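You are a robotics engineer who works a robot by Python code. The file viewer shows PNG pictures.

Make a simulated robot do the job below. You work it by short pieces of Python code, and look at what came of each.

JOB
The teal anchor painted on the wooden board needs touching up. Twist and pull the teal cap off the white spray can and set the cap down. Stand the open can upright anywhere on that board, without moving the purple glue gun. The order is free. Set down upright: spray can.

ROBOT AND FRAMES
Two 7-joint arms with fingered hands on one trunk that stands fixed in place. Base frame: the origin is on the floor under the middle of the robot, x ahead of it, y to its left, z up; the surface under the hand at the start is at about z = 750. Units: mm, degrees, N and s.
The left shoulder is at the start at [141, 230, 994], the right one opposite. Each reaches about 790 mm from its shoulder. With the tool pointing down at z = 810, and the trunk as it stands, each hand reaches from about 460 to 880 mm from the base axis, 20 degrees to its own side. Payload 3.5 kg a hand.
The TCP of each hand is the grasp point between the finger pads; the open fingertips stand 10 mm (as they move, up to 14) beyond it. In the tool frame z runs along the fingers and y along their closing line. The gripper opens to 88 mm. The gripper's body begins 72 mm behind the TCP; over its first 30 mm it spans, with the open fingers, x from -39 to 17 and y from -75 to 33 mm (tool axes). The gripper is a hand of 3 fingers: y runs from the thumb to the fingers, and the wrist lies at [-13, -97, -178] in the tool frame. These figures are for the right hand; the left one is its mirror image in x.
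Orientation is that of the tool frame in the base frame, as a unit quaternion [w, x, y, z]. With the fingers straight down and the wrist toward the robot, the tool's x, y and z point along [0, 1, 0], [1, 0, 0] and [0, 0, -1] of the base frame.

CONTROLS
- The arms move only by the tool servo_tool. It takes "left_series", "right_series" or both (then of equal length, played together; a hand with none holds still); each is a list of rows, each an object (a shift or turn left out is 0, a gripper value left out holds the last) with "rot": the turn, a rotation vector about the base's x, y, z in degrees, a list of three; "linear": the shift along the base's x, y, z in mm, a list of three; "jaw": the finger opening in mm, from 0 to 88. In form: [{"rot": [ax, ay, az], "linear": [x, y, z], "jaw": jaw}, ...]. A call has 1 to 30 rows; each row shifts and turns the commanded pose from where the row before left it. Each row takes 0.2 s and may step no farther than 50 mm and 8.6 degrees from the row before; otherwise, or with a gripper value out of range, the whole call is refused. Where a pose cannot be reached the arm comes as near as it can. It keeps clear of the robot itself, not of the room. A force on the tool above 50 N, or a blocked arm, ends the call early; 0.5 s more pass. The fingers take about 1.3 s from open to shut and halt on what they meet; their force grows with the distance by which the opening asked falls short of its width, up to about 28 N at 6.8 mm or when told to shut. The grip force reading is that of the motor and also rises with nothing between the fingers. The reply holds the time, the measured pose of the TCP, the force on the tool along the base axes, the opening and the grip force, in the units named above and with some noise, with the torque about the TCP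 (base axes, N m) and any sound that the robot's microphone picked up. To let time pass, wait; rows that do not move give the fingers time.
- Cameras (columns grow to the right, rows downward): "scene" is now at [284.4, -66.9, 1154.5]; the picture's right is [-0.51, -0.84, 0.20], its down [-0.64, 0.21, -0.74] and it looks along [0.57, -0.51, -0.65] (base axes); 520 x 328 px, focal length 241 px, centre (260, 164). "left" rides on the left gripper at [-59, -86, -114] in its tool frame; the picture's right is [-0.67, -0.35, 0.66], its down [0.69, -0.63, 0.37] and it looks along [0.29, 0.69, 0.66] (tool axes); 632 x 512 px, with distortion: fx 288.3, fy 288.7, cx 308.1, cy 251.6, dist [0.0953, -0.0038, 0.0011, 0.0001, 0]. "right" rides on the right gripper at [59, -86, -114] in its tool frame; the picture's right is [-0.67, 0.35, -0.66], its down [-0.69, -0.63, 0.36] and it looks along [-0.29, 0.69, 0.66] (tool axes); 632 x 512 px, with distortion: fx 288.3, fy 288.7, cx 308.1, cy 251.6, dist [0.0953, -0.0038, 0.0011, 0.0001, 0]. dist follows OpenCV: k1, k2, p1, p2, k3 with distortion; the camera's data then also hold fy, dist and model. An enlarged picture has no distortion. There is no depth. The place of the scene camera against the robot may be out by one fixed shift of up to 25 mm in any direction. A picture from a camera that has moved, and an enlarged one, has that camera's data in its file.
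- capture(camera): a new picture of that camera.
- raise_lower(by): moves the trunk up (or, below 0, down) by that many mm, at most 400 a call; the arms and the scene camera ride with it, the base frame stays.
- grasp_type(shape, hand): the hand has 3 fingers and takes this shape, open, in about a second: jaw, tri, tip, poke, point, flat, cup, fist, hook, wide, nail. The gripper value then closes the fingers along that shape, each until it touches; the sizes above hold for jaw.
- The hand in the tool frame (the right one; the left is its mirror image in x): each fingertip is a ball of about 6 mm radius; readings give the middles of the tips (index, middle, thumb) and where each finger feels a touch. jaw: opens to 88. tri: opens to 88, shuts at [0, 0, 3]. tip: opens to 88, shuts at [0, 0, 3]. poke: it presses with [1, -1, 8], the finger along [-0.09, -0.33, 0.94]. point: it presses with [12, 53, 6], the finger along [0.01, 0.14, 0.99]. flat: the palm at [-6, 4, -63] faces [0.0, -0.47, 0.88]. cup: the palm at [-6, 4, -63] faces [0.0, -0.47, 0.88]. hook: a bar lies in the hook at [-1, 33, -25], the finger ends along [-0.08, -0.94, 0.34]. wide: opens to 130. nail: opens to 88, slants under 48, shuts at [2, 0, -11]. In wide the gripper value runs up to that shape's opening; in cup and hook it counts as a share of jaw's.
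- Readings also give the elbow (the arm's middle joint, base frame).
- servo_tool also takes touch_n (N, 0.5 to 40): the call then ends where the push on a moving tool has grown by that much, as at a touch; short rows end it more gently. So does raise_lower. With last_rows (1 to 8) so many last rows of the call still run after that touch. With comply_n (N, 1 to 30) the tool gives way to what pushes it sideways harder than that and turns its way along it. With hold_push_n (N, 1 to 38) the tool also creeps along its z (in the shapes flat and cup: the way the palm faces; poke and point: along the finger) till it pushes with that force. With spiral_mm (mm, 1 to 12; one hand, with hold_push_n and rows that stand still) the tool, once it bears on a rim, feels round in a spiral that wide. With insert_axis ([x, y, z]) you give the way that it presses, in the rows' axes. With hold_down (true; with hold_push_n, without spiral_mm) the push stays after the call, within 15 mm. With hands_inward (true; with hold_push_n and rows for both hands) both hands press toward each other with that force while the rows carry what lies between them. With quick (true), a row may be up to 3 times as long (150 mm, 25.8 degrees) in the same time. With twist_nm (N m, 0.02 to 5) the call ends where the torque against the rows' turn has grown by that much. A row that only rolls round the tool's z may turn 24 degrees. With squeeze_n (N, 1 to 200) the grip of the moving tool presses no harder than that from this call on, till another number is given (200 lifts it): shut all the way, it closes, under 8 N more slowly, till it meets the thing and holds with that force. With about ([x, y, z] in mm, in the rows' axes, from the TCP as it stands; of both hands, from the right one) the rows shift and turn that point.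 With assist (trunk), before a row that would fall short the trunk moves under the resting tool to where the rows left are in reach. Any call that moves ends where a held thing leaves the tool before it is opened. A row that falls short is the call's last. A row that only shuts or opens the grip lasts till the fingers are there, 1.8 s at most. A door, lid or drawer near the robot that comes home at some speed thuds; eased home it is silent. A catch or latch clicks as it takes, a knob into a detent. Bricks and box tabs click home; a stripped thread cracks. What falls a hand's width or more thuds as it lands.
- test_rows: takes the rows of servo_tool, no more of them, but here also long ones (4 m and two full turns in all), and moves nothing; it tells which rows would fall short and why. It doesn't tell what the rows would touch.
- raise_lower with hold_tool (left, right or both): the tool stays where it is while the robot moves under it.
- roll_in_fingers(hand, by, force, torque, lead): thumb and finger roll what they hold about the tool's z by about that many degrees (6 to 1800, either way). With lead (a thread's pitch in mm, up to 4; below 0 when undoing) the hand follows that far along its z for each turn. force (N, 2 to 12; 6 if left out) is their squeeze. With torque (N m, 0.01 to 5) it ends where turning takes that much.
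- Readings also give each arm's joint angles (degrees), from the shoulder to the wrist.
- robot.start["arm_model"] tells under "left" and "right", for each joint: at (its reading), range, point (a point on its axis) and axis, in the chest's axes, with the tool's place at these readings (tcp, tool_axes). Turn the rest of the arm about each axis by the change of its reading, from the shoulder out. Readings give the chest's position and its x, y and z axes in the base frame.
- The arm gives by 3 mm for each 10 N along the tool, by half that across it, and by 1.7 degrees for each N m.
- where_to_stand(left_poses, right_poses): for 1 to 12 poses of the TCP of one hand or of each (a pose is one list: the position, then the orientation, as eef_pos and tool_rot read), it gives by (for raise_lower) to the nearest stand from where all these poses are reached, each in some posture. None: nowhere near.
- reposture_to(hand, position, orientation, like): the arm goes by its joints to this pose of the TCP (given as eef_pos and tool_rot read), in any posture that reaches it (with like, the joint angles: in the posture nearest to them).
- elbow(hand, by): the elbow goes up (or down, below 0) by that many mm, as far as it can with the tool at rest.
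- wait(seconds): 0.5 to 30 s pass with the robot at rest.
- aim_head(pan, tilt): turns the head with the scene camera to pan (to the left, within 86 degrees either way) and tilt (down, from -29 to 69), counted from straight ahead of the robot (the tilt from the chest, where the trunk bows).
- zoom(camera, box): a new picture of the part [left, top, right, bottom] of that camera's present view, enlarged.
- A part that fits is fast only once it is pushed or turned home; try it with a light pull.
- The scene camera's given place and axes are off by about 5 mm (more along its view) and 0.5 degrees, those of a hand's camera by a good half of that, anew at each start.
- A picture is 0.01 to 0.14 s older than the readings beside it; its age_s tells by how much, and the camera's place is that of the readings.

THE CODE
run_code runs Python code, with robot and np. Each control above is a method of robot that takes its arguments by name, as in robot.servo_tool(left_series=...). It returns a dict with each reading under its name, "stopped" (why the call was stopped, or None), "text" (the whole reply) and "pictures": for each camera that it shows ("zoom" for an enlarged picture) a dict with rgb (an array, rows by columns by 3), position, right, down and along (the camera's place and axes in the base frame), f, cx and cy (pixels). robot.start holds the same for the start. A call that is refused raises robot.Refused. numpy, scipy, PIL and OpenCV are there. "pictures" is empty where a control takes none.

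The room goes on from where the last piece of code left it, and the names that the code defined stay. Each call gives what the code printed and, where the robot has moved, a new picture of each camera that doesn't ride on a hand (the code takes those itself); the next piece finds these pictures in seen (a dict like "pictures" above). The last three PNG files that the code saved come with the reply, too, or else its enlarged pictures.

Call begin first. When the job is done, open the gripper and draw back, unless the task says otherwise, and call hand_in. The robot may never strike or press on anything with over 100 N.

Request:
begin()

```text
The code runs in /workdir/runs/start0.
time_s: 0.0
left_eef_pos: [506.0, 30.3, 1092.9]
left_tool_rot: [0.0, 0.706, 0.708, 0.0]
left_wrist_force: [0.3, 0.3, 0.1]
left_wrist_torque: [0.0, -0.01, -0.03]
left_gripper_width: 87.8
left_finger_force: 0.1
left_shape: jaw
left_fingertips: [[-5.3, 48.5, 2.1], [9.0, 49.7, 3.8], [-0.6, -50.8, 1.0]]
left_joint angles: [148.5, 53.9, -74.1, 98.6, 136.3, -120.1, 118.6]
left_elbow: [355.2, 314.8, 1190.3]
right_eef_pos: [418.4, -373.5, 1111.7]
right_tool_rot: [0.0, 0.707, 0.707, 0.001]
right_wrist_force: [0.6, 0.1, 0.5]
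right_wrist_torque: [0.0, 0.02, 0.04]
right_gripper_width: 87.4
right_finger_force: 0.1
right_shape: jaw
right_fingertips: [[4.9, 49.2, 2.9], [-8.6, 50.6, 3.5], [-0.3, -50.3, 0.9]]
right_joint angles: [18.1, 109.4, 60.6, 104.0, 153.9, -132.8, 82.9]
right_elbow: [175.5, -512.7, 1080.6]
trunk travel left (down, up): [-75.0, 380.0]
chest position: [84.2, -1.2, 979.2]
chest axes: [[0.9283, 0.0006, -0.3719], [-0.0002, 1.0, 0.0012], [0.3719, -0.0011, 0.9283]]
head pan, tilt: [-33.4, 22.7]
at 0 s; pictures: scene
```

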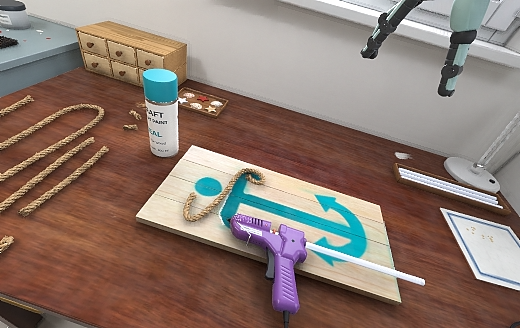

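```python
from PIL import Image
import json
print(robot.start.keys())
print(robot.start['arm_model'])
def save(p,name,scale=1):
    im=Image.fromarray(p['rgb'])
    if scale!=1: im=im.resize((int(im.width*scale),int(im.height*scale)),Image.LANCZOS)
    im.save(name)
def camdata(p): return {k:v for k,v in p.items() if k!='rgb'}
S0=robot.capture(camera='scene')['pictures']['scene']; print(camdata(S0))
L0=robot.capture(camera='left')['pictures']['left']; print(camdata(L0))
R0=robot.capture(camera='right')['pictures']['right']; print(camdata(R0))
save(S0,'s.png',2.5);save(L0,'l.png',1.5);save(R0,'r.png',1.5)
```

```text
dict_keys(['stopped', 'text', 'time_s', 'left_eef_pos', 'left_tool_rot', 'left_wrist_force', 'left_wrist_torque', 'left_gripper_width', 'left_finger_force', 'left_shape', 'left_fingertips', 'left_joint angles', 'left_elbow', 'right_eef_pos', 'right_tool_rot', 'right_wrist_force', 'right_wrist_torque', 'right_gripper_width', 'right_finger_force', 'right_shape', 'right_fingertips', 'right_joint angles', 'right_elbow', 'trunk travel left (down, up)', 'chest position', 'chest axes', 'head pan, tilt', 'pictures', 'arm_model'])
{'left': {'at': [148.51, 53.9, -74.15, 98.63, 136.28, -120.08, 118.55], 'range': [[-66.0, 170.0], [-23.0, 147.0], [-147.0, 147.0], [2.0, 144.0], [-164.0, 164.0], [-164.0, 164.0], [-172.0, 172.0]], 'point': [[35.7, 174.2, -0.1], [46.0, 230.7, 35.1], [83.6, 264.1, 110.2], [173.0, 315.4, 296.3], [185.4, 233.4, 344.4], [185.8, 45.1, 392.9], [233.0, 45.1, 364.6]], 'axis': [[0.0008, -0.9557, -0.2944], [-0.8549, -0.1534, 0.4956], [-0.4154, -0.3699, -0.831], [0.9073, -0.1027, -0.4078], [-0.0024, 0.9685, -0.2492], [-0.8207, 0.4128, -0.3951], [-0.8571, 0.0008, 0.5152]], 'slides': [False, False, False, False, False, False, False], 'tcp': [342.3, 32.3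, 264.3], 'tool_axes': [[-0.0004, 1.0, -0.0021], [0.9272, 0.0011, 0.3745], [0.3745, -0.0018, -0.9272]]}, 'right': {'at': [18.08, 109.38, 60.64, 103.98, 153.94, -132.83, 82.87], 'range': [[-66.0, 170.0], [-23.0, 147.0], [-147.0, 147.0], [2.0, 144.0], [-164.0, 164.0], [-164.0, 164.0], [-172.0, 172.0]], 'point': [[35.6, -171.8, 0.3], [41.7, -238.9, 1.3], [40.5, -324.1, 31.2], [43.2, -513.7, 127.8], [61.5, -488.4, 218.5], [98.4, -383.3, 377.8], [145.5, -383.4, 349.5]], 'axis': [[-0.0017, -0.955, 0.2966], [-0.9494, -0.0916, -0.3003], [-0.0137, -0.9435, 0.3311], [-0.9813, 0.0763, 0.1769], [0.1898, 0.5408, 0.8195], [0.8708, -0.1075, 0.4797], [0.8575, -0.0014, -0.5144]], 'slides': [False, False, False, False, False, False, False], 'tcp': [254.9, -370.9, 249.3], 'tool_axes': [[0.0008, 1.0, -0.0014], [0.9269, -0.0002, 0.3753], [0.3753, -0.0016, -0.9269]]}}
{'position': array([ 284.4,  -66.9, 1154.5]), 'right': array([-0.511 , -0.8351,  0.2037]), 'down': array([-0.6421,  0.2133, -0.7363]), 'along': array([ 0.5714, -0.5071, -0.6452]), 'f': 241.3, 'cx': 260.0, 'cy': 164.0, 'age_s': 0.018}
{'position': array([ 419.9,  -28.2, 1207.3]), 'right': array([-0.3476, -0.6709, -0.6551]), 'down': array([-0.6311,  0.6842, -0.3658]), 'along': array([ 0.6936,  0.2862, -0.6611]), 'f': 288.3, 'cx': 308.1, 'cy': 251.6, 'fy': 288.7, 'dist': array([ 0.0953, -0.0038,  0.0011,  0.0001,  0.    ]), 'model': 'radial', 'age_s': 0.029}
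{'position': array([ 332.6, -314.1, 1226.6]), 'right': array([ 0.3509, -0.6697,  0.6545]), 'down': array([-0.6296, -0.6861, -0.3646]), 'along': array([ 0.6932, -0.2842, -0.6623]), 'f': 288.3, 'cx': 308.1, 'cy': 251.6, 'fy': 288.7, 'dist': array([ 0.0953, -0.0038,  0.0011,  0.0001,  0.    ]), 'model': 'radial', 'age_s': 0.037}
at 0 s; pictures: s.png, l.png, r.png
```

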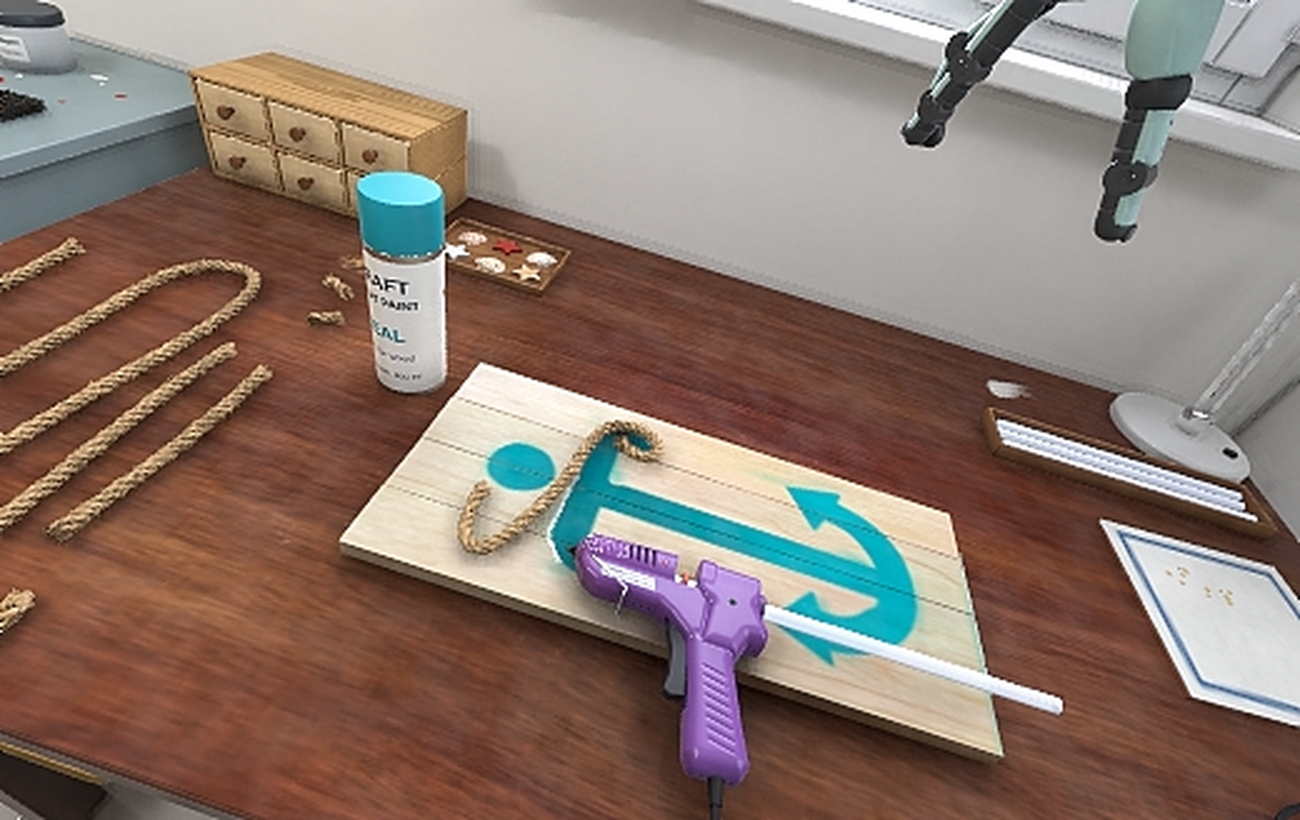

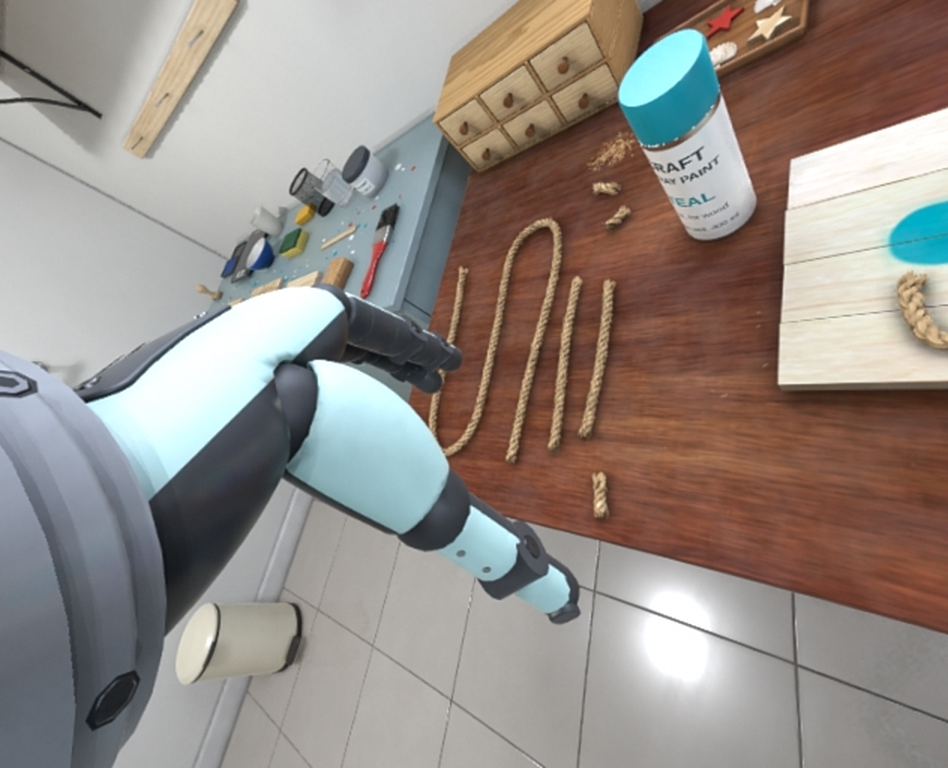

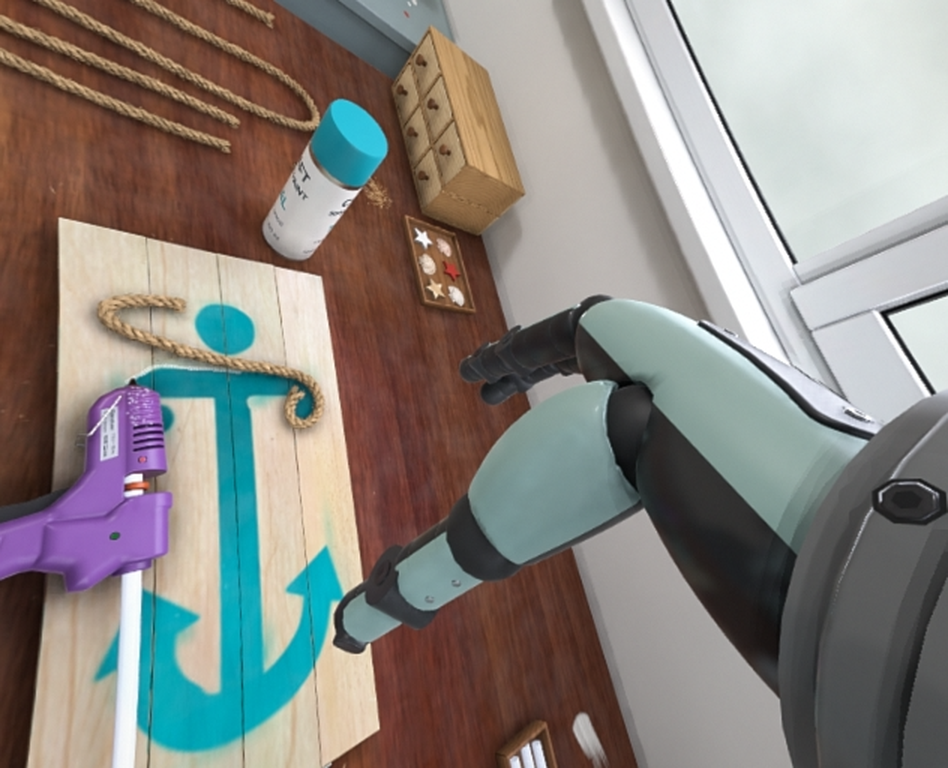

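```python
import cv2
from scipy.spatial.transform import Rotation as Rot
np.set_printoptions(precision=2,suppress=True)
def ray(p,u,v):
    if 'dist' in p and p.get('dist') is not None and np.any(p['dist']):
        K=np.array([[p['f'],0,p['cx']],[0,p.get('fy',p['f']),p['cy']],[0,0,1.]])
        x,y=cv2.undistortPoints(np.array([[[u,v]]],float),K,np.array(p['dist'],float))[0,0]
    else:
        x=(u-p['cx'])/p['f'];y=(v-p['cy'])/p.get('fy',p['f'])
    d=np.array(p['along'])+x*np.array(p['right'])+y*np.array(p['down'])
    return np.array(p['position'],float),d/np.linalg.norm(d)
def onz(p,u,v,z):
    o,d=ray(p,u,v);return o+d*(z-o[2])/d[2]
def tri(obs):
    A=np.zeros((3,3));b=np.zeros(3);rs=[ray(*o) for o in obs]
    for o,d in rs:
        M=np.eye(3)-np.outer(d,d);A+=M;b+=M@o
    X=np.linalg.solve(A,b)
    return X,[round(float(np.linalg.norm(np.cross(X-o,d))),1) for o,d in rs]
def proj(p,X):
    X=np.atleast_2d(X)-np.array(p['position'])
    z=X@np.array(p['along']);x=X@np.array(p['right'])/z;y=X@np.array(p['down'])/z
    if 'dist' in p and p.get('dist') is not None:
        k1,k2,p1,p2,k3=p['dist'];r2=x*x+y*y;f=1+k1*r2+k2*r2*r2+k3*r2**3
        x,y=x*f+2*p1*x*y+p2*(r2+2*x*x),y*f+p1*(r2+2*y*y)+2*p2*x*y
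    return np.c_[p['cx']+p['f']*x,p['cy']+p.get('fy',p['f'])*y]
def zoom(c,box,name=None):
    p=robot.zoom(camera=c,box=box)['pictures']['zoom']
    if name: save(p,name)
    return p
ZS=zoom('scene',[105,55,225,175],'zs.png');print(camdata(ZS),ZS['rgb'].shape)
ZL=zoom('left',[380,5,550,175],'zl.png');print(camdata(ZL),ZL['rgb'].shape)
ZR=zoom('right',[150,50,290,190],'zr.png');print(camdata(ZR),ZR['rgb'].shape)
for nm,o in {'top':[(S0,400/2.5,189/2.5),(L0,662/1.5,68/1.5),(R0,359/1.5,131/1.5)],
 'bFL':[(S0,481/2.5,363/2.5),(L0,792/1.5,159/1.5),(R0,321/1.5,276/1.5)],
 'bNL':[(S0,340/2.5,543/2.5),(L0,779/1.5,384/1.5),(R0,59/1.5,218/1.5)],
 'bFR':[(S0,950/2.5,515/2.5),(R0,379/1.5,729/1.5)],
 'redstar':[(S0,507/2.5,247/2.5),(L0,724/1.5,20/1.5),(R0,451/1.5,270/1.5)]}.items():
    print(nm,tri(o), tri(o[-2:]))
```

```text
{'position': array([ 284.4,  -66.9, 1154.5]), 'right': array([-0.51, -0.84,  0.2 ]), 'down': array([-0.64,  0.21, -0.74]), 'along': array([ 0.57, -0.51, -0.65]), 'f': 659.7, 'cx': 519.7, 'cy': 297.9, 'age_s': 0.018} (328, 520, 3)
{'position': array([ 419.9,  -28.2, 1207.3]), 'right': array([-0.35, -0.67, -0.66]), 'down': array([-0.63,  0.68, -0.37]), 'along': array([ 0.69,  0.29, -0.66]), 'f': 922.1, 'cx': -156.1, 'cy': 741.5, 'age_s': 0.029} (511, 632, 3)
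{'position': array([ 332.6, -314.1, 1226.6]), 'right': array([ 0.35, -0.67,  0.65]), 'down': array([-0.63, -0.69, -0.36]), 'along': array([ 0.69, -0.28, -0.66]), 'f': 1101.1, 'cx': 642.4, 'cy': 739.1, 'age_s': 0.037} (511, 632, 3)
top (array([ 785.56, -195.35,  936.15]), [13.3, 12.0, 1.5]) (array([ 774.07, -200.17,  947.96]), [2.7, 2.7])
bFL (array([ 765.92, -259.6 ,  755.38]), [12.3, 11.5, 0.9]) (array([ 755.43, -262.5 ,  771.35]), [2.9, 2.9])
bNL (array([591.6 , -88.78, 756.47]), [9.2, 10.0, 1.0]) (array([587.63, -94.88, 769.46]), [3.8, 3.8])
bFR (array([ 410.03, -640.62,  720.48]), [7.4, 7.4]) (array([ 410.03, -640.62,  720.48]), [7.4, 7.4])
redstar (array([1021.85, -392.37,  741.58]), [15.5, 13.3, 2.3]) (array([1001.74, -392.06,  760.28]), [2.6, 2.6])
at 0 s; pictures: zs.png, zl.png, zr.png
```

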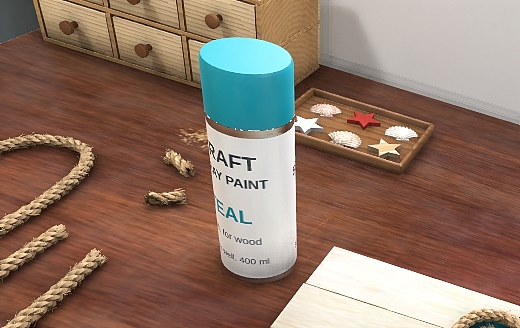

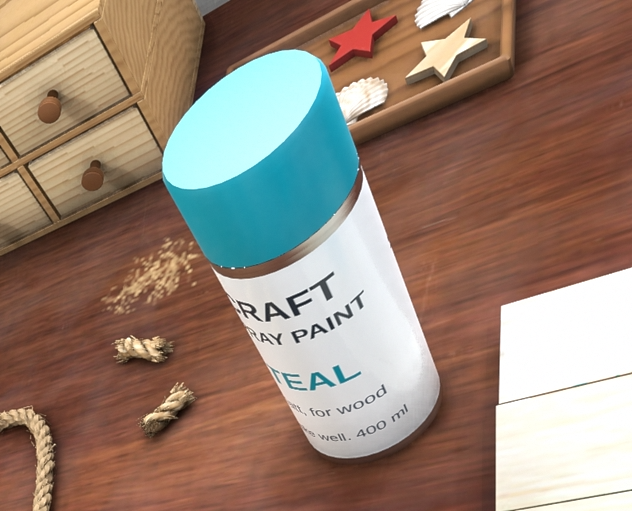

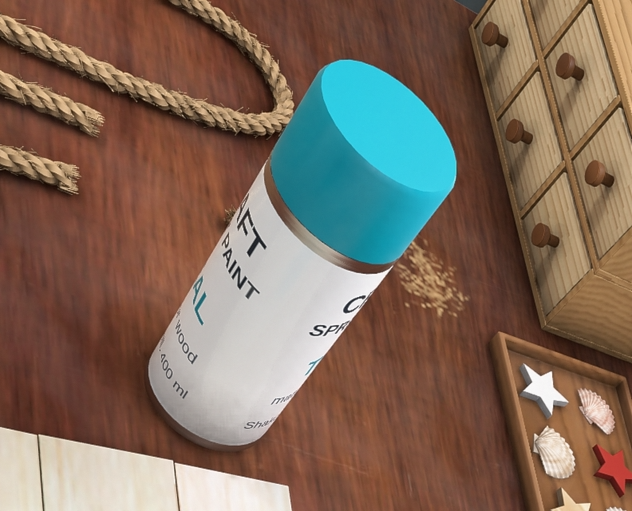

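```python
from scipy.optimize import least_squares
def ortho(p,z,xr=(350,1050),yr=(-700,300),s=1.0):
    xs=np.arange(xr[1],xr[0],-1/s);ys=np.arange(yr[1],yr[0],-1/s)
    XX,YY=np.meshgrid(xs,ys,indexing='ij')
    P=np.c_[XX.ravel(),YY.ravel(),np.full(XX.size,z)]
    uv=proj(p,P).astype(np.float32)
    dep=(P-p['position'])@p['along']; uv[dep<30]=-10
    im=cv2.remap(p['rgb'],uv[:,0].reshape(XX.shape),uv[:,1].reshape(XX.shape),cv2.INTER_LINEAR).copy()
    for x in range(int(np.ceil(xr[0]/50)*50),xr[1],50):
        r=int((xr[1]-x)*s)
        if x%100==0: cv2.line(im,(0,r),(im.shape[1],r),(255,255,0),1);cv2.putText(im,str(x),(2,r-2),0,0.45,(255,255,0),1)
    for y in range(int(np.ceil(yr[0]/50)*50),yr[1],50):
        c=int((yr[1]-y)*s)
        if y%100==0: cv2.line(im,(c,0),(c,im.shape[0]),(255,255,0),1);cv2.putText(im,str(y),(c+2,12),0,0.45,(255,255,0),1)
    return im
Image.fromarray(ortho(R0,768,xr=(300,1050))).save('o1.png')
Image.fromarray(ortho(L0,752,xr=(300,1050))).save('o2.png')
# silhouette fit
def circ(c,r,z,n=720):
    a=np.linspace(0,2*np.pi,n);return np.c_[c[0]+r*np.cos(a),c[1]+r*np.sin(a),np.full(n,z)]
obs={'top':[(ZL,[(163,165),(175,125),(215,80),(260,56),(295,50),(321,63)]),(ZR,[(343,60),(380,70),(420,100),(450,142),(456,172)])],
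'capb':[(ZL,[(215,264),(240,268),(280,255),(320,226),(350,190)]),(ZR,[(271,168),(285,202),(320,240),(360,262),(385,264)])],
'bot':[(ZL,[(320,456),(350,462),(390,453),(425,428)]),(ZR,[(152,400),(175,430),(210,448),(240,449)])]}
def res(q):
    out=[]
    for k,zz,rr in (('top',q[2],q[5]-1),('capb',q[3],q[5]),('bot',q[4],q[5]-0.5)):
        for p,pts in obs[k]:
            uv=proj(p,circ(q[:2],rr,zz,3000))
            for t in pts: out.append(np.min(np.linalg.norm(uv-t,axis=1)))
    return out
f=least_squares(res,[774,-200,948,900,752,33],diff_step=1e-4);print(f.x,np.array(f.fun))
```

```text
[ 779.88 -200.29  948.02  901.94  748.25   32.05] [3.37 5.68 7.02 4.26 1.66 0.31 1.3  5.18 6.82 7.42 6.56 0.48 3.22 5.97
 7.96 6.46 8.5  6.5  5.   3.91 1.66 1.17 6.12 7.27 6.56 5.65 6.21 4.49
 1.94]
at 0 s; pictures: o1.png, o2.png
```

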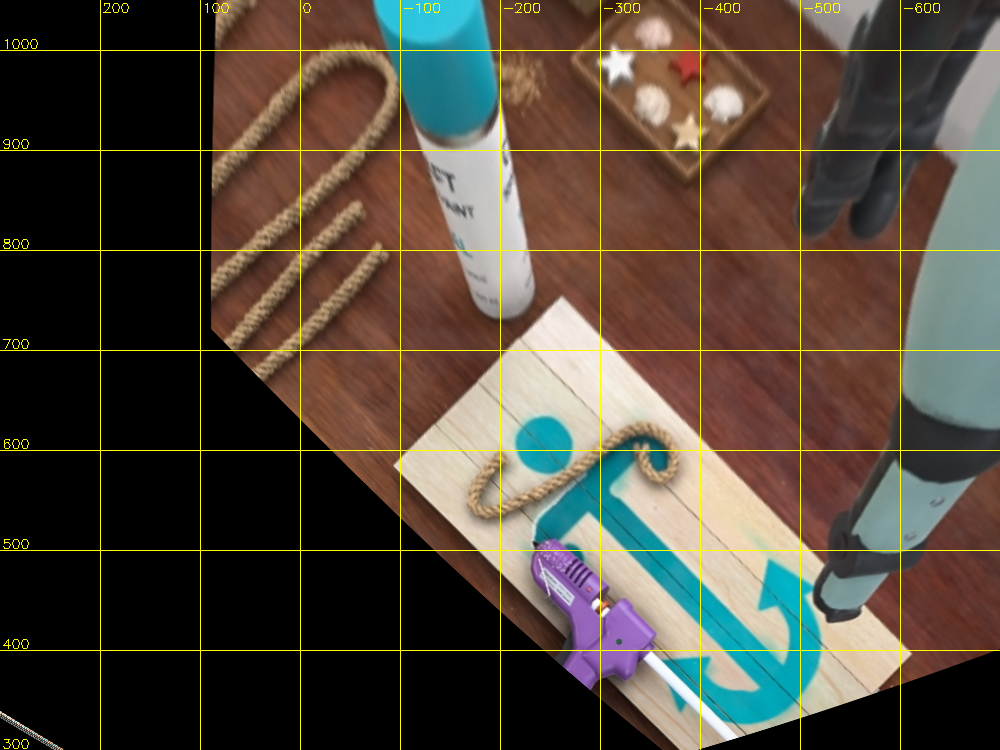

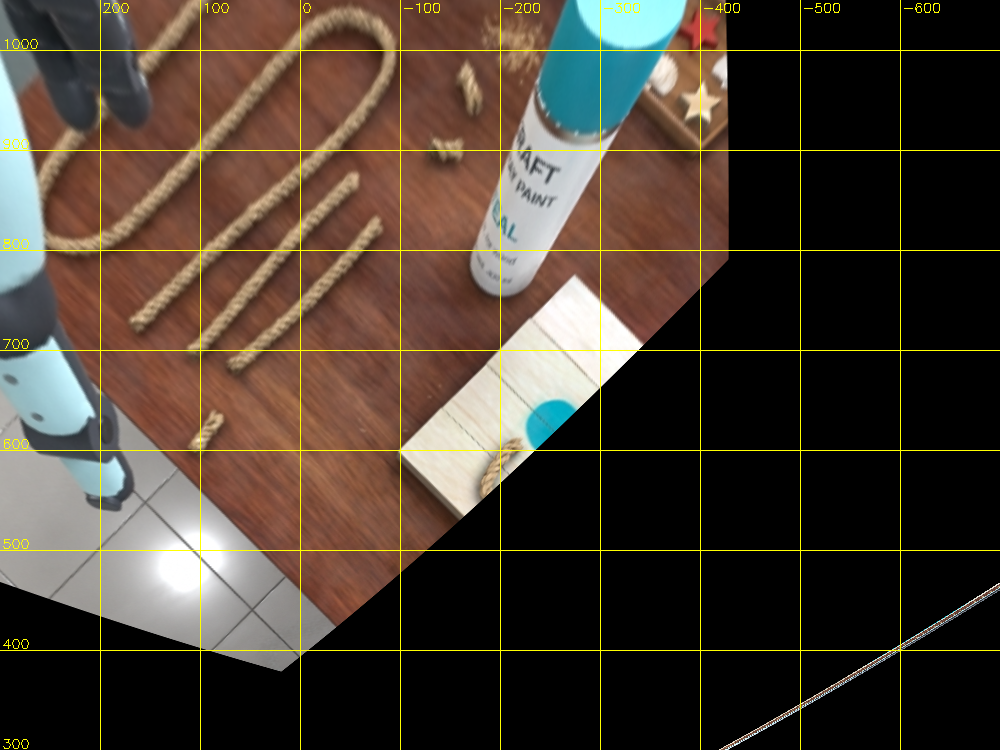

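```python
def q2R(q): return Rot.from_quat([q[1],q[2],q[3],q[0]]).as_matrix()
def R2q(R):
    q=Rot.from_matrix(R).as_quat();return [float(q[3]),float(q[0]),float(q[1]),float(q[2])]
def Rz(a): return Rot.from_euler('z',a,degrees=True).as_matrix()
def Ry(a): return Rot.from_euler('y',a,degrees=True).as_matrix()
def Rx(a): return Rot.from_euler('x',a,degrees=True).as_matrix()
Rdown=np.array([[0,1,0],[1,0,0],[0,0,-1.]]).T
def side_R(h,t): return Rz(h)@Ry(t)@np.array([[0,0,1],[0,-1,0],[1,0,0.]]).T
def down_R(h): return Rz(h)@Rdown
AM=robot.start['arm_model']
st=robot.start
def fk(hand,q,s=None):
    s=s or st
    m=AM[hand];R=np.eye(3);t=np.zeros(3);pts=[]
    for i in range(7):
        a=np.array(m['axis'][i]);p=np.array(m['point'][i])
        pts.append(R@p+t)
        Ri=Rot.from_rotvec(a/np.linalg.norm(a)*np.radians(q[i]-m['at'][i])).as_matrix()
        t=t+R@(p-Ri@p);R=R@Ri
    C=np.array(s['chest axes']).T;c=np.array(s['chest position'])
    return C@(R@np.array(m['tcp'])+t)+c, C@R@np.array(m['tool_axes']).T, np.array([C@p+c for p in pts])
print(fk('right',st['right_joint angles']));print(fk('left',st['left_joint angles']))
def pose(p,R): return [float(v) for v in p]+R2q(R)
for h in (10,25,40,55):
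  for t in (10,25):
    R=side_R(h,t)
    r=robot.where_to_stand(right_poses=[pose([779,-200,855],R),pose([690,-70,855],R),pose([680,-262,875],R)])
    print(h,t,r['text'])
for P in ([690,-70],[680,-262],[650,-180],[779,-200]):
  for h in (-20,-45,-70):
    r=robot.where_to_stand(left_poses=[pose(P+[925],down_R(h)),pose(P+[1000],down_R(h))]);print(P,h,r['text'])
```

```text
(array([ 413.71, -372.13, 1115.35]), array([[ 0.,  1.,  0.],
       [ 1., -0., -0.],
       [-0.,  0., -1.]]), array([[ 117.39, -172.98,  966.03],
       [ 123.45, -240.08,  964.61],
       [ 133.47, -325.3 ,  992.74],
       [ 171.95, -514.97, 1081.25],
       [ 222.69, -489.71, 1158.63],
       [ 316.2 , -384.66, 1292.81],
       [ 349.4 , -384.73, 1249.03]]))
(array([ 500.21,   30.94, 1097.54]), array([[-0.,  1.,  0.],
       [ 1.,  0., -0.],
       [-0.,  0., -1.]]), array([[ 117.27,  173.02,  966.04],
       [ 139.91,  229.49,  994.95],
       [ 202.75,  262.83, 1050.71],
       [ 354.94,  313.99, 1190.28],
       [ 384.34,  231.98, 1230.3 ],
       [ 402.76,   43.66, 1275.13],
       [ 436.05,   43.69, 1231.3 ]]))
10 10 by: 0.0
10 25 by: 0.0
25 10 by: 0.0
25 25 by: 0.0
40 10 by: 0.0
40 25 by: 0.0
55 10 by: 0.0
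55 25 by: 0.0
[690, -70] -20 by: 0.0
[690, -70] -45 by: None
[690, -70] -70 by: None
[680, -262] -20 by: None
[680, -262] -45 by: None
[680, -262] -70 by: None
[650, -180] -20 by: None
[650, -180] -45 by: None
[650, -180] -70 by: None
[779, -200] -20 by: None
[779, -200] -45 by: None
[779, -200] -70 by: None
at 0 s; pictures: scene
```

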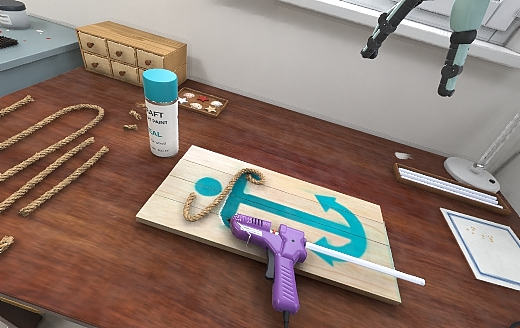

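```python
def ik(hand,p,R,q0,s=None,w=0.02):
    m=AM[hand];lo=np.array(m['range'])[:,0]+2;hi=np.array(m['range'])[:,1]-2
    q0=np.clip(q0,lo+.1,hi-.1)
    def r(q):
        P,RR,_=fk(hand,q,s)
        return np.r_[P-p,Rot.from_matrix(RR@R.T).as_rotvec()*300,w*(q-q0)]
    f=least_squares(r,q0,bounds=(lo,hi),max_nfev=60)
    return f.x,np.linalg.norm(f.fun[:6])
for P in ([690,-70],[650,-50],[620,-20],[580,-10]):
  out=[]
  for h in (-90,-70,-50,-30,-10,10,30):
    r=robot.where_to_stand(left_poses=[pose(P+[925],down_R(h)),pose(P+[1000],down_R(h))]);out.append((h,r.get('by')))
  print(P,out)
def rows_to(hand,p,R,s=None,n=None,step=40,ang=7.5,jaw=None):
    s=s or st
    p0=np.array(s[hand+'_eef_pos']);R0_=q2R(s[hand+'_tool_rot'])
    d=np.array(p,float)-p0;rv=np.degrees(Rot.from_matrix(R@R0_.T).as_rotvec())
    n=n or int(max(1,np.ceil(np.linalg.norm(d)/step),np.ceil(np.linalg.norm(rv)/ang)))
    row={'linear':[float(v) for v in d/n],'rot':[float(v) for v in rv/n]}
    if jaw is not None: row['jaw']=jaw
    return [dict(row) for _ in range(n)]
for h in (10,25,40):
  for t in (15,25):
    R=side_R(h,t);z=R[:,2].copy();z[2]=0;z/=np.linalg.norm(z)
    p=np.array([779,-200,960])-130*z
    print(h,t,robot.test_rows(right_series=rows_to('right',p,R))['text'])
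    q=np.array(st['right_joint angles']);
    for k in np.linspace(0.2,1,5):
        Rk=Rot.from_rotvec(k*Rot.from_matrix(R@Rdown.T).as_rotvec()).as_matrix()@Rdown
        q,e=ik('right',np.array(st['right_eef_pos'])*(1-k)+k*p,Rk,q)
    print('  ',q,round(e,1))
    for PP in ([779,-200,855],[650,-50,855],[680,-262,875]):
        q,e=ik('right',np.array(PP),R,q);print('  ',q,round(e,1),fk('right',q)[2][[3,5,6]].round().tolist())
```

```text
[690, -70] [(-90, None), (-70, None), (-50, None), (-30, 0.0), (-10, None), (10, None), (30, None)]
[650, -50] [(-90, None), (-70, 0.0), (-50, 0.0), (-30, 0.0), (-10, 0.0), (10, 0.0), (30, 0.0)]
[620, -20] [(-90, 0.0), (-70, 0.0), (-50, 0.0), (-30, 0.0), (-10, 0.0), (10, 0.0), (30, 0.0)]
[580, -10] [(-90, 0.0), (-70, 0.0), (-50, 0.0), (-30, 0.0), (-10, 0.0), (10, 0.0), (30, 0.0)]
10 15 every row is in reach
right fingertips at the last pose, as now bent (base frame): [[662.0, -269.0, 966.0], [659.0, -270.0, 952.0], [642.0, -172.0, 961.0]]
   [-64.   137.32 101.02 100.51  65.69 -80.34 170.  ] 141.1
   [-64.   145.    84.97  85.04  57.76 -57.41 170.  ] 164.6 [[334.0, -421.0, 1053.0], [575.0, -270.0, 1008.0], [623.0, -280.0, 983.0]]
   [-64.   145.    94.13 104.02  63.77 -71.48 170.  ] 238.4 [[334.0, -420.0, 1057.0], [506.0, -192.0, 1032.0], [554.0, -193.0, 1005.0]]
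   [-64.   138.74  87.14  92.64  60.96 -65.23 170.  ] 150.8 [[311.0, -445.0, 1058.0], [548.0, -285.0, 1022.0], [594.0, -299.0, 996.0]]
10 25 every row is in reach
right fingertips at the last pose, as now bent (base frame): [[662.0, -269.0, 966.0], [657.0, -271.0, 952.0], [642.0, -172.0, 961.0]]
   [-64.   140.42 102.11  98.82  72.33 -88.49 170.  ] 113.6
   [-64.   145.    84.95  87.24  61.7  -62.91 170.  ] 141.0 [[334.0, -421.0, 1053.0], [568.0, -262.0, 1005.0], [614.0, -274.0, 977.0]]
   [-64.   145.    93.95 104.94  69.21 -75.44 170.  ] 216.9 [[334.0, -420.0, 1057.0], [503.0, -189.0, 1030.0], [548.0, -192.0, 999.0]]
   [-64.   141.39  87.5   92.05  66.46 -72.62 170.  ] 118.0 [[321.0, -435.0, 1057.0], [551.0, -267.0, 1019.0], [595.0, -283.0, 990.0]]
25 15 every row is in reach
right fingertips at the last pose, as now bent (base frame): [[684.0, -297.0, 965.0], [682.0, -299.0, 952.0], [640.0, -209.0, 961.0]]
   [  58.25   57.85  -16.69  124.17   38.61 -100.76  169.  ] 0.0
   [ 67.8   43.4  -35.65  91.59  12.83 -76.67 170.  ] 0.0 [[370.0, -374.0, 831.0], [579.0, -186.0, 889.0], [632.0, -198.0, 877.0]]
   [  59.17   16.59  -35.44  110.78    1.75 -108.48  170.  ] 0.0 [[339.0, -258.0, 744.0], [450.0, -36.0, 889.0], [503.0, -48.0, 877.0]]
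   [ 46.83  47.23 -14.78 117.98  19.25 -84.85 159.61] 0.0 [[289.0, -424.0, 785.0], [480.0, -248.0, 909.0], [533.0, -260.0, 897.0]]
25 25 every row is in reach
right fingertips at the last pose, as now bent (base frame): [[684.0, -297.0, 966.0], [680.0, -300.0, 952.0], [640.0, -208.0, 962.0]]
   [-64.   131.31  95.55 107.56  62.42 -71.69 170.  ] 51.1
   [-64.   145.    81.53  88.67  53.2  -52.07 170.  ] 96.6 [[334.0, -422.0, 1051.0], [564.0, -263.0, 985.0], [613.0, -268.0, 960.0]]
   [-64.   145.    91.74 108.12  62.57 -68.1  170.  ] 164.3 [[334.0, -420.0, 1056.0], [491.0, -183.0, 1014.0], [538.0, -180.0, 985.0]]
   [-64.   135.28  83.53 100.7   55.86 -59.33 170.  ] 75.9 [[298.0, -457.0, 1058.0], [521.0, -286.0, 999.0], [568.0, -294.0, 972.0]]
40 15 every row is in reach
right fingertips at the last pose, as now bent (base frame): [[713.0, -318.0, 966.0], [712.0, -321.0, 952.0], [648.0, -244.0, 962.0]]
   [ 49.37  61.5   -4.15 116.06  45.11 -69.42 141.43] 0.0
   [ 59.95  40.08 -19.93  91.    18.2  -54.39 138.96] 0.0 [[346.0, -375.0, 799.0], [583.0, -238.0, 889.0], [636.0, -236.0, 877.0]]
   [ 52.08  17.51 -26.01 115.83   4.44 -86.14 147.37] 0.0 [[311.0, -276.0, 724.0], [454.0, -88.0, 889.0], [507.0, -86.0, 877.0]]
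   [ 41.29  47.29  -4.62 115.56  29.86 -63.36 135.42] 0.0 [[266.0, -434.0, 777.0], [484.0, -300.0, 909.0], [537.0, -298.0, 897.0]]
40 25 every row is in reach
right fingertips at the last pose, as now bent (base frame): [[713.0, -317.0, 965.0], [710.0, -321.0, 952.0], [647.0, -244.0, 961.0]]
   [-59.77 126.46  82.06 107.19  45.54 -47.23 170.  ] 0.1
   [-64.   145.    77.22  87.92  42.08 -37.54 170.  ] 62.7 [[334.0, -423.0, 1049.0], [566.0, -275.0, 965.0], [615.0, -271.0, 942.0]]
   [-64.   145.    88.61 110.24  54.02 -58.83 170.  ] 115.7 [[334.0, -421.0, 1055.0], [484.0, -183.0, 996.0], [531.0, -173.0, 969.0]]
   [-64.   131.57  78.46 103.69  42.02 -42.74 170.  ] 40.1 [[282.0, -470.0, 1058.0], [506.0, -310.0, 976.0], [556.0, -308.0, 952.0]]
at 0 s; pictures: scene
```

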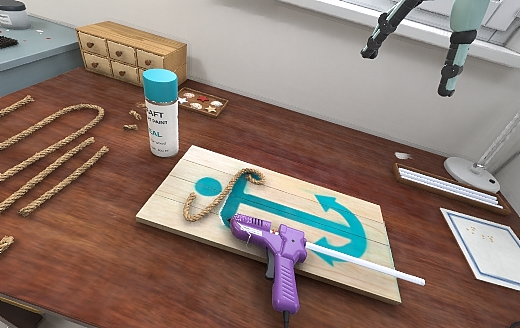

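```python
def ik_e(hand,p,R,q0,ez,s=None):
    m=AM[hand];lo=np.array(m['range'])[:,0]+2;hi=np.array(m['range'])[:,1]-2
    q0=np.clip(q0,lo+.1,hi-.1)
    def r(q):
        P,RR,pts=fk(hand,q,s)
        return np.r_[P-p,Rot.from_matrix(RR@R.T).as_rotvec()*300,0.05*(pts[3,2]-ez),0.002*(q-q0)]
    f=least_squares(r,q0,bounds=(lo,hi),max_nfev=80)
    return f.x,np.linalg.norm(f.fun[:6])
np.set_printoptions(precision=1,suppress=True,linewidth=160)
for h in (40,55,70):
  for t in (15,30):
    R=side_R(h,t);print(h,t)
    for PP in ([779,-200,855],[630,-25,855],[680,-262,875]):
        q,e=ik_e('right',np.array(PP),R,np.array([40,80,10,100,60,-60,120.]),950);print('  ',q,round(e,1),fk('right',q)[2][[3,5,6]].round().tolist())
```

```text
40 15
   [ 73.4  57.9 -49.6  91.8  16.6 -52.9 170. ] 0.3 [[363.0, -423.0, 888.0], [583.0, -238.0, 889.0], [636.0, -236.0, 878.0]]
   [ 61.3  28.1 -41.5 117.8  12.  -99.2 170. ] 0.5 [[351.0, -311.0, 768.0], [434.0, -63.0, 889.0], [488.0, -62.0, 878.0]]
   [ 52.   73.6 -31.3 116.2  21.8 -57.4 170. ] 0.2 [[274.0, -497.0, 895.0], [484.0, -300.0, 909.0], [537.0, -299.0, 898.0]]
40 30
   [ 88.3  62.6 -64.7  90.9  39.5 -60.  160.8] 0.0 [[380.0, -420.0, 950.0], [594.0, -229.0, 933.0], [644.0, -230.0, 911.0]]
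   [  69.7   29.   -41.3  116.5   35.8 -117.3  170. ] 0.5 [[382.0, -302.0, 803.0], [445.0, -54.0, 933.0], [496.0, -55.0, 911.0]]
   [ 67.5  80.  -43.7 115.9  43.7 -66.1 160.7] 0.0 [[294.0, -496.0, 950.0], [495.0, -291.0, 953.0], [545.0, -292.0, 931.0]]
55 15
   [ 81.8  65.9 -64.5  86.2  10.9 -24.6 170. ] 0.1 [[360.0, -441.0, 934.0], [599.0, -288.0, 889.0], [651.0, -272.0, 877.0]]
   [ 67.1  45.2 -48.6 119.7  18.1 -77.3 170. ] 0.5 [[364.0, -380.0, 828.0], [451.0, -113.0, 889.0], [502.0, -97.0, 878.0]]
   [ 59.1  84.4 -44.1 109.8  13.5 -26.9 169.3] 0.0 [[266.0, -511.0, 950.0], [500.0, -350.0, 909.0], [552.0, -334.0, 897.0]]
55 30
   [ 86.   65.6 -62.4  86.   47.4 -37.1 134.1] 0.0 [[369.0, -434.0, 950.0], [608.0, -276.0, 933.0], [657.0, -264.0, 911.0]]
   [ 81.8  50.1 -57.3 119.3  41.  -89.  170. ] 0.3 [[396.0, -379.0, 896.0], [459.0, -101.0, 933.0], [508.0, -89.0, 911.0]]
   [ 61.5  82.5 -37.6 109.8  51.7 -42.1 133.2] 0.0 [[276.0, -506.0, 950.0], [509.0, -338.0, 953.0], [558.0, -326.0, 931.0]]
70 15
   [ 84.9  65.7 -68.4  74.3 162.   -5.2   8.2] 0.0 [[366.0, -436.0, 943.0], [628.0, -331.0, 889.0], [674.0, -303.0, 877.0]]
   [ 76.5  58.7 -60.4 116.7  15.3 -49.  170. ] 0.2 [[368.0, -421.0, 896.0], [479.0, -156.0, 889.0], [525.0, -128.0, 878.0]]
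   [ 60.2  83.9 -44.5  98.8 115.7  -5.4  53.4] 0.0 [[269.0, -509.0, 950.0], [529.0, -393.0, 909.0], [575.0, -365.0, 897.0]]
70 30
   [ 86.3  65.1 -61.8  75.6  91.  -23.8  77.9] 0.0 [[370.0, -432.0, 950.0], [633.0, -318.0, 933.0], [677.0, -293.0, 911.0]]
   [ 89.7  61.  -68.2 117.   37.9 -58.2 159. ] 0.0 [[386.0, -412.0, 950.0], [484.0, -143.0, 933.0], [528.0, -118.0, 911.0]]
   [ 61.6  82.4 -37.  100.   87.6 -28.5  84.8] 0.0 [[276.0, -506.0, 950.0], [534.0, -380.0, 953.0], [578.0, -355.0, 931.0]]
at 0 s; pictures: none, as the robot has not moved
```

```python
st=robot.aim_head(pan=-70,tilt=10)
p=robot.capture(camera='scene')['pictures']['scene'];save(p,'a.png',2)
st=robot.aim_head(pan=-60,tilt=45)
p=robot.capture(camera='scene')['pictures']['scene'];save(p,'b.png',2)
st=robot.aim_head(pan=-20,tilt=22)
S1=robot.capture(camera='scene')['pictures']['scene'];save(S1,'c.png',2)
print(st['text'])
```

```text
time_s: 4.3
left_eef_pos: [506.3, 30.4, 1092.8]
left_tool_rot: [-0.001, 0.706, 0.708, 0.0]
left_wrist_force: [0.5, -0.3, -0.6]
left_wrist_torque: [-0.01, 0.03, -0.01]
left_gripper_width: 87.8
left_finger_force: 0.1
left_shape: jaw
left_fingertips: [[-5.3, 48.5, 2.1], [9.0, 49.7, 3.8], [-0.6, -50.8, 1.0]]
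left_joint angles: [148.5, 53.9, -74.2, 98.5, 136.3, -120.1, 118.5]
left_elbow: [355.2, 314.8, 1190.3]
right_eef_pos: [418.4, -373.6, 1111.8]
right_tool_rot: [-0.001, 0.707, 0.707, 0.0]
right_wrist_force: [-0.8, 0.7, -0.3]
right_wrist_torque: [-0.02, -0.03, -0.04]
right_gripper_width: 87.4
right_finger_force: 0.1
right_shape: jaw
right_fingertips: [[4.9, 49.2, 2.9], [-8.6, 50.6, 3.5], [-0.3, -50.3, 0.9]]
right_joint angles: [18.1, 109.4, 60.6, 103.9, 154.0, -132.8, 82.8]
right_elbow: [173.9, -514.1, 1082.8]
trunk travel left (down, up): [-75.0, 380.0]
chest position: [84.2, -1.2, 979.2]
chest axes: [[0.9283, 0.0005, -0.3719], [0.0, 1.0, 0.0012], [0.3719, -0.0012, 0.9283]]
head pan, tilt: [-20.1, 21.9]
at 4 s; pictures: scene, a.png, b.png, c.png
```

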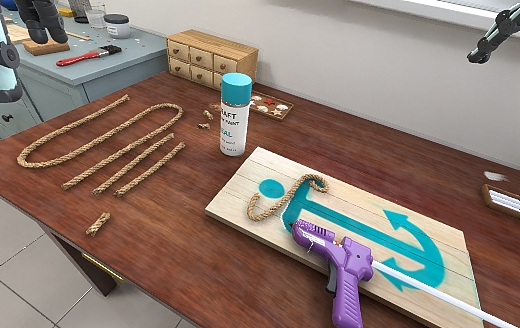

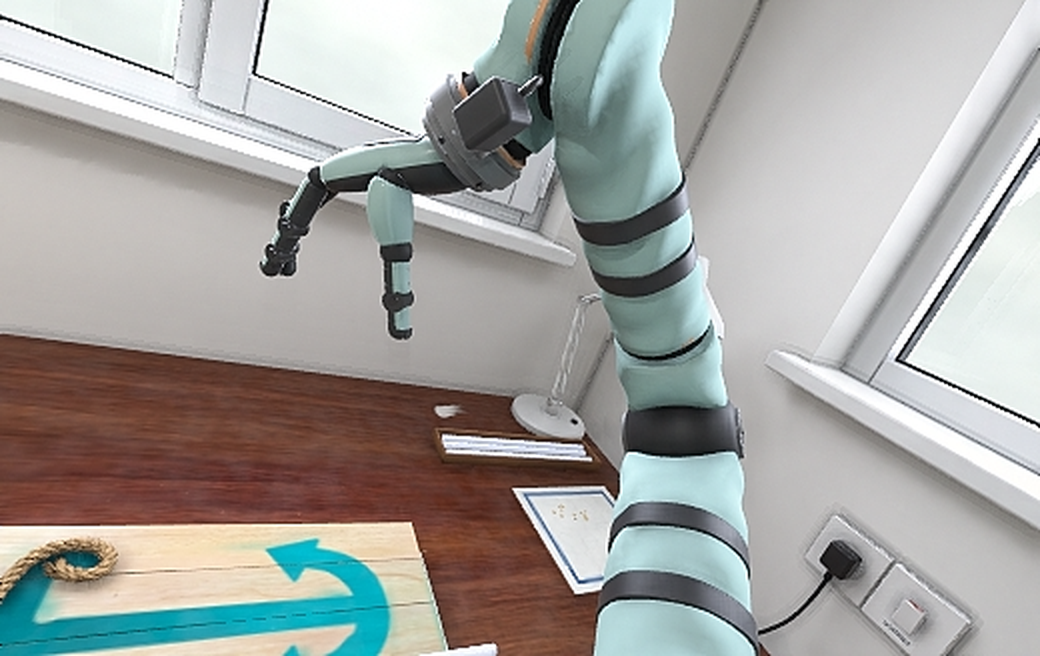

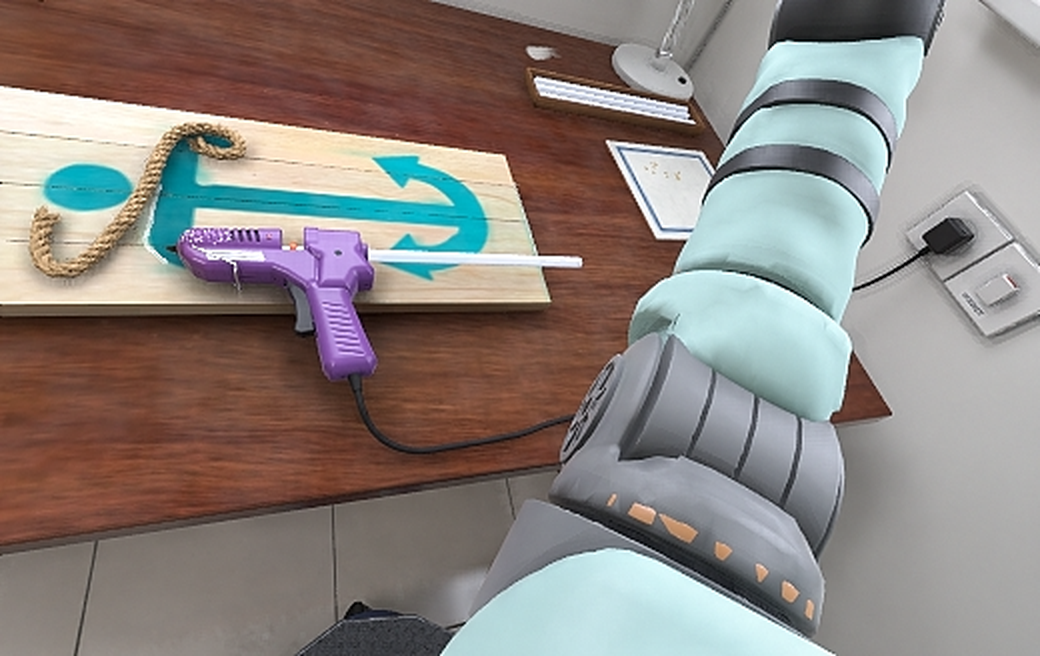

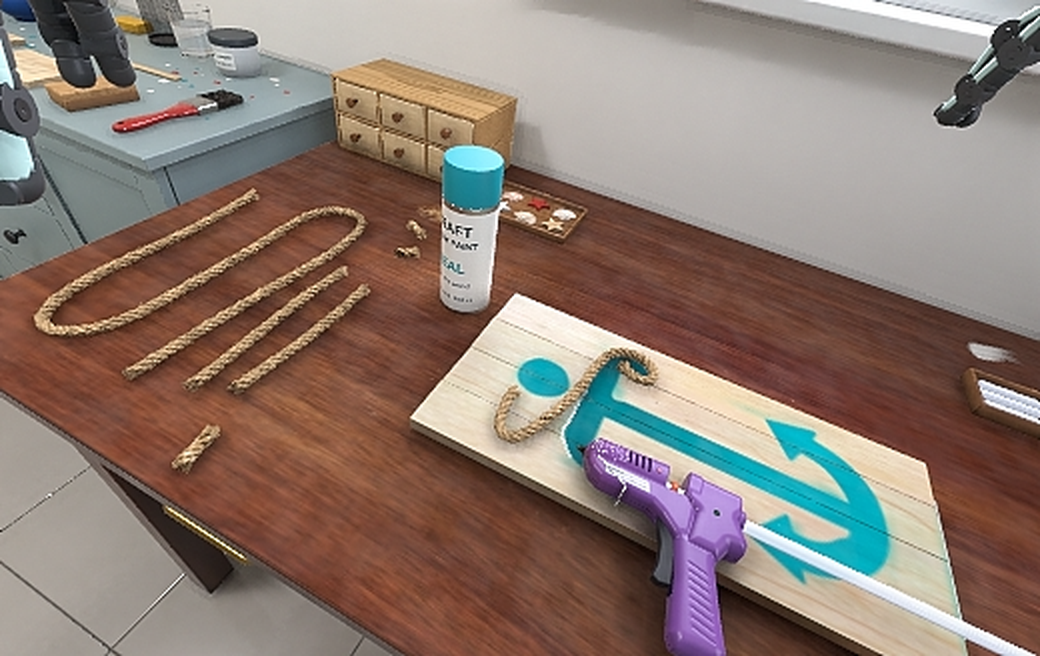

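```python
def brief(s,hands=('left','right')):
    print('t',s['time_s'],'stopped',s['stopped'])
    for h in hands:
        R=q2R(s[h+'_tool_rot'])
        print(h,'pos',s[h+'_eef_pos'],'x',R[:,0].round(3).tolist(),'z',R[:,2].round(3).tolist(),'F',s[h+'_wrist_force'],'T',s[h+'_wrist_torque'],'w',s[h+'_gripper_width'],'ff',s[h+'_finger_force'],'\n   q',s[h+'_joint angles'],'elb',s[h+'_elbow'])
    known=('time_s','chest','head pan','trunk travel')+tuple(h+'_'+k for h in('left','right') for k in('eef_pos','tool_rot','wrist_','gripper_w','finger_force','shape','fingertips','joint angles','elbow'))
    for l in s['text'].split('\n'):
        if not l.startswith(known): print('  >',l)
RG=side_R(60,25)
can=np.array([779,-200.])
pre=np.array([779,-200,855])-150*RG[:,2]
hi=pre+np.array([-30,-20,110])
q,e=ik_e('right',hi,RG,np.array([60,80,-40,100,50,-40,130.]),1020);print(hi,q,e,fk('right',q)[2][[3,5,6]])
rows=rows_to('right',hi,RG,step=25,ang=6);print(len(rows))
print(robot.test_rows(right_series=rows)['text'])
st=robot.servo_tool(right_series=rows);brief(st,['right'])
```

```text
[ 681.  -337.7 1028.4] [ 72.2  95.  -33.2  94.9 105.  -38.8  88.9] 0.0002480799050965692 [[ 247.8 -514.7 1020. ]
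 [ 513.9 -433.5 1092. ]
 [ 562.4 -415.6 1073.5]]
12
every row is in reach
right fingertips at the last pose, as now bent (base frame): [[725.0, -358.0, 1033.0], [723.0, -363.0, 1020.0], [638.0, -311.0, 1029.0]]
t 7.9 stopped None
right pos [681.5, -337.4, 1030.9] x [0.214, 0.367, 0.905] z [0.455, 0.783, -0.425] F [-0.3, -0.2, -0.3] T [-0.03, 0.01, -0.01] w 87.4 ff 0.0 
   q [-16.3, 124.6, 36.9, 89.3, 142.5, -17.2, 58.6] elb [229.0, -481.7, 1110.5]
  > right joints allow a turn about the tool's z of: [80.0, -10.0]
at 8 s; pictures: scene
```

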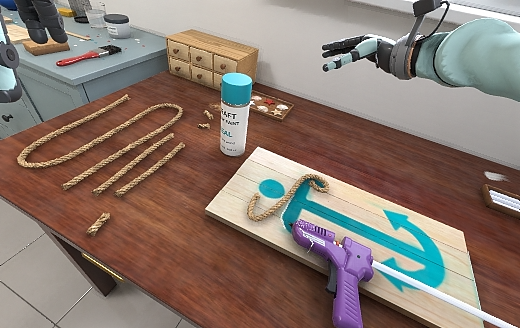

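```python
R1=robot.capture(camera='right')['pictures']['right']
st=robot.elbow(hand='right',by=-70);brief(st,['right'])
rows=rows_to('right',pre,RG,step=20);print(robot.test_rows(right_series=rows)['text'])
st=robot.servo_tool(right_series=rows);brief(st,['right'])
R2=robot.capture(camera='right')['pictures']['right']
def overlay(p,c,zs=(750,902,948),r=32.5,name='ov.png',scale=1.5):
    im=cv2.resize(p['rgb'],None,fx=scale,fy=scale,interpolation=cv2.INTER_CUBIC).copy()
    for z in zs:
        uv=proj(p,circ(c,r,z,60))
        for u in uv: cv2.circle(im,(int(round((u[0]+.5)*scale-.5)),int(round((u[1]+.5)*scale-.5))),1,(255,0,0),-1)
    Image.fromarray(im).save(name)
overlay(R1,can,name='r1.png');overlay(R2,can,name='r2.png')
```

```text
t 9.3 stopped None
right pos [679.5, -337.0, 1029.9] x [0.214, 0.367, 0.905] z [0.455, 0.783, -0.425] F [-0.3, 0.5, 0.3] T [-0.02, -0.01, -0.03] w 87.4 ff 0.1 
   q [-48.9, 119.9, 77.7, 88.5, 119.5, -25.7, 77.0] elb [229.5, -496.1, 1076.7]
  > right hand out of reach, approached as far as the arm can: row 1
every row is in reach
right fingertips at the last pose, as now bent (base frame): [[757.0, -339.0, 921.0], [755.0, -343.0, 908.0], [669.0, -292.0, 917.0]]
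t 11.0 stopped None
right pos [713.6, -316.3, 915.4] x [0.213, 0.366, 0.906] z [0.454, 0.784, -0.424] F [0.2, 0.0, -0.1] T [0.01, -0.02, 0.0] w 87.4 ff 0.0 
   q [-64.9, 129.6, 74.0, 85.4, 121.6, -2.7, 62.1] elb [271.8, -477.5, 1062.1]
  > right joints allow a turn about the tool's z of: [70.0, 0.0]
at 11 s; pictures: scene, r1.png, r2.png
```

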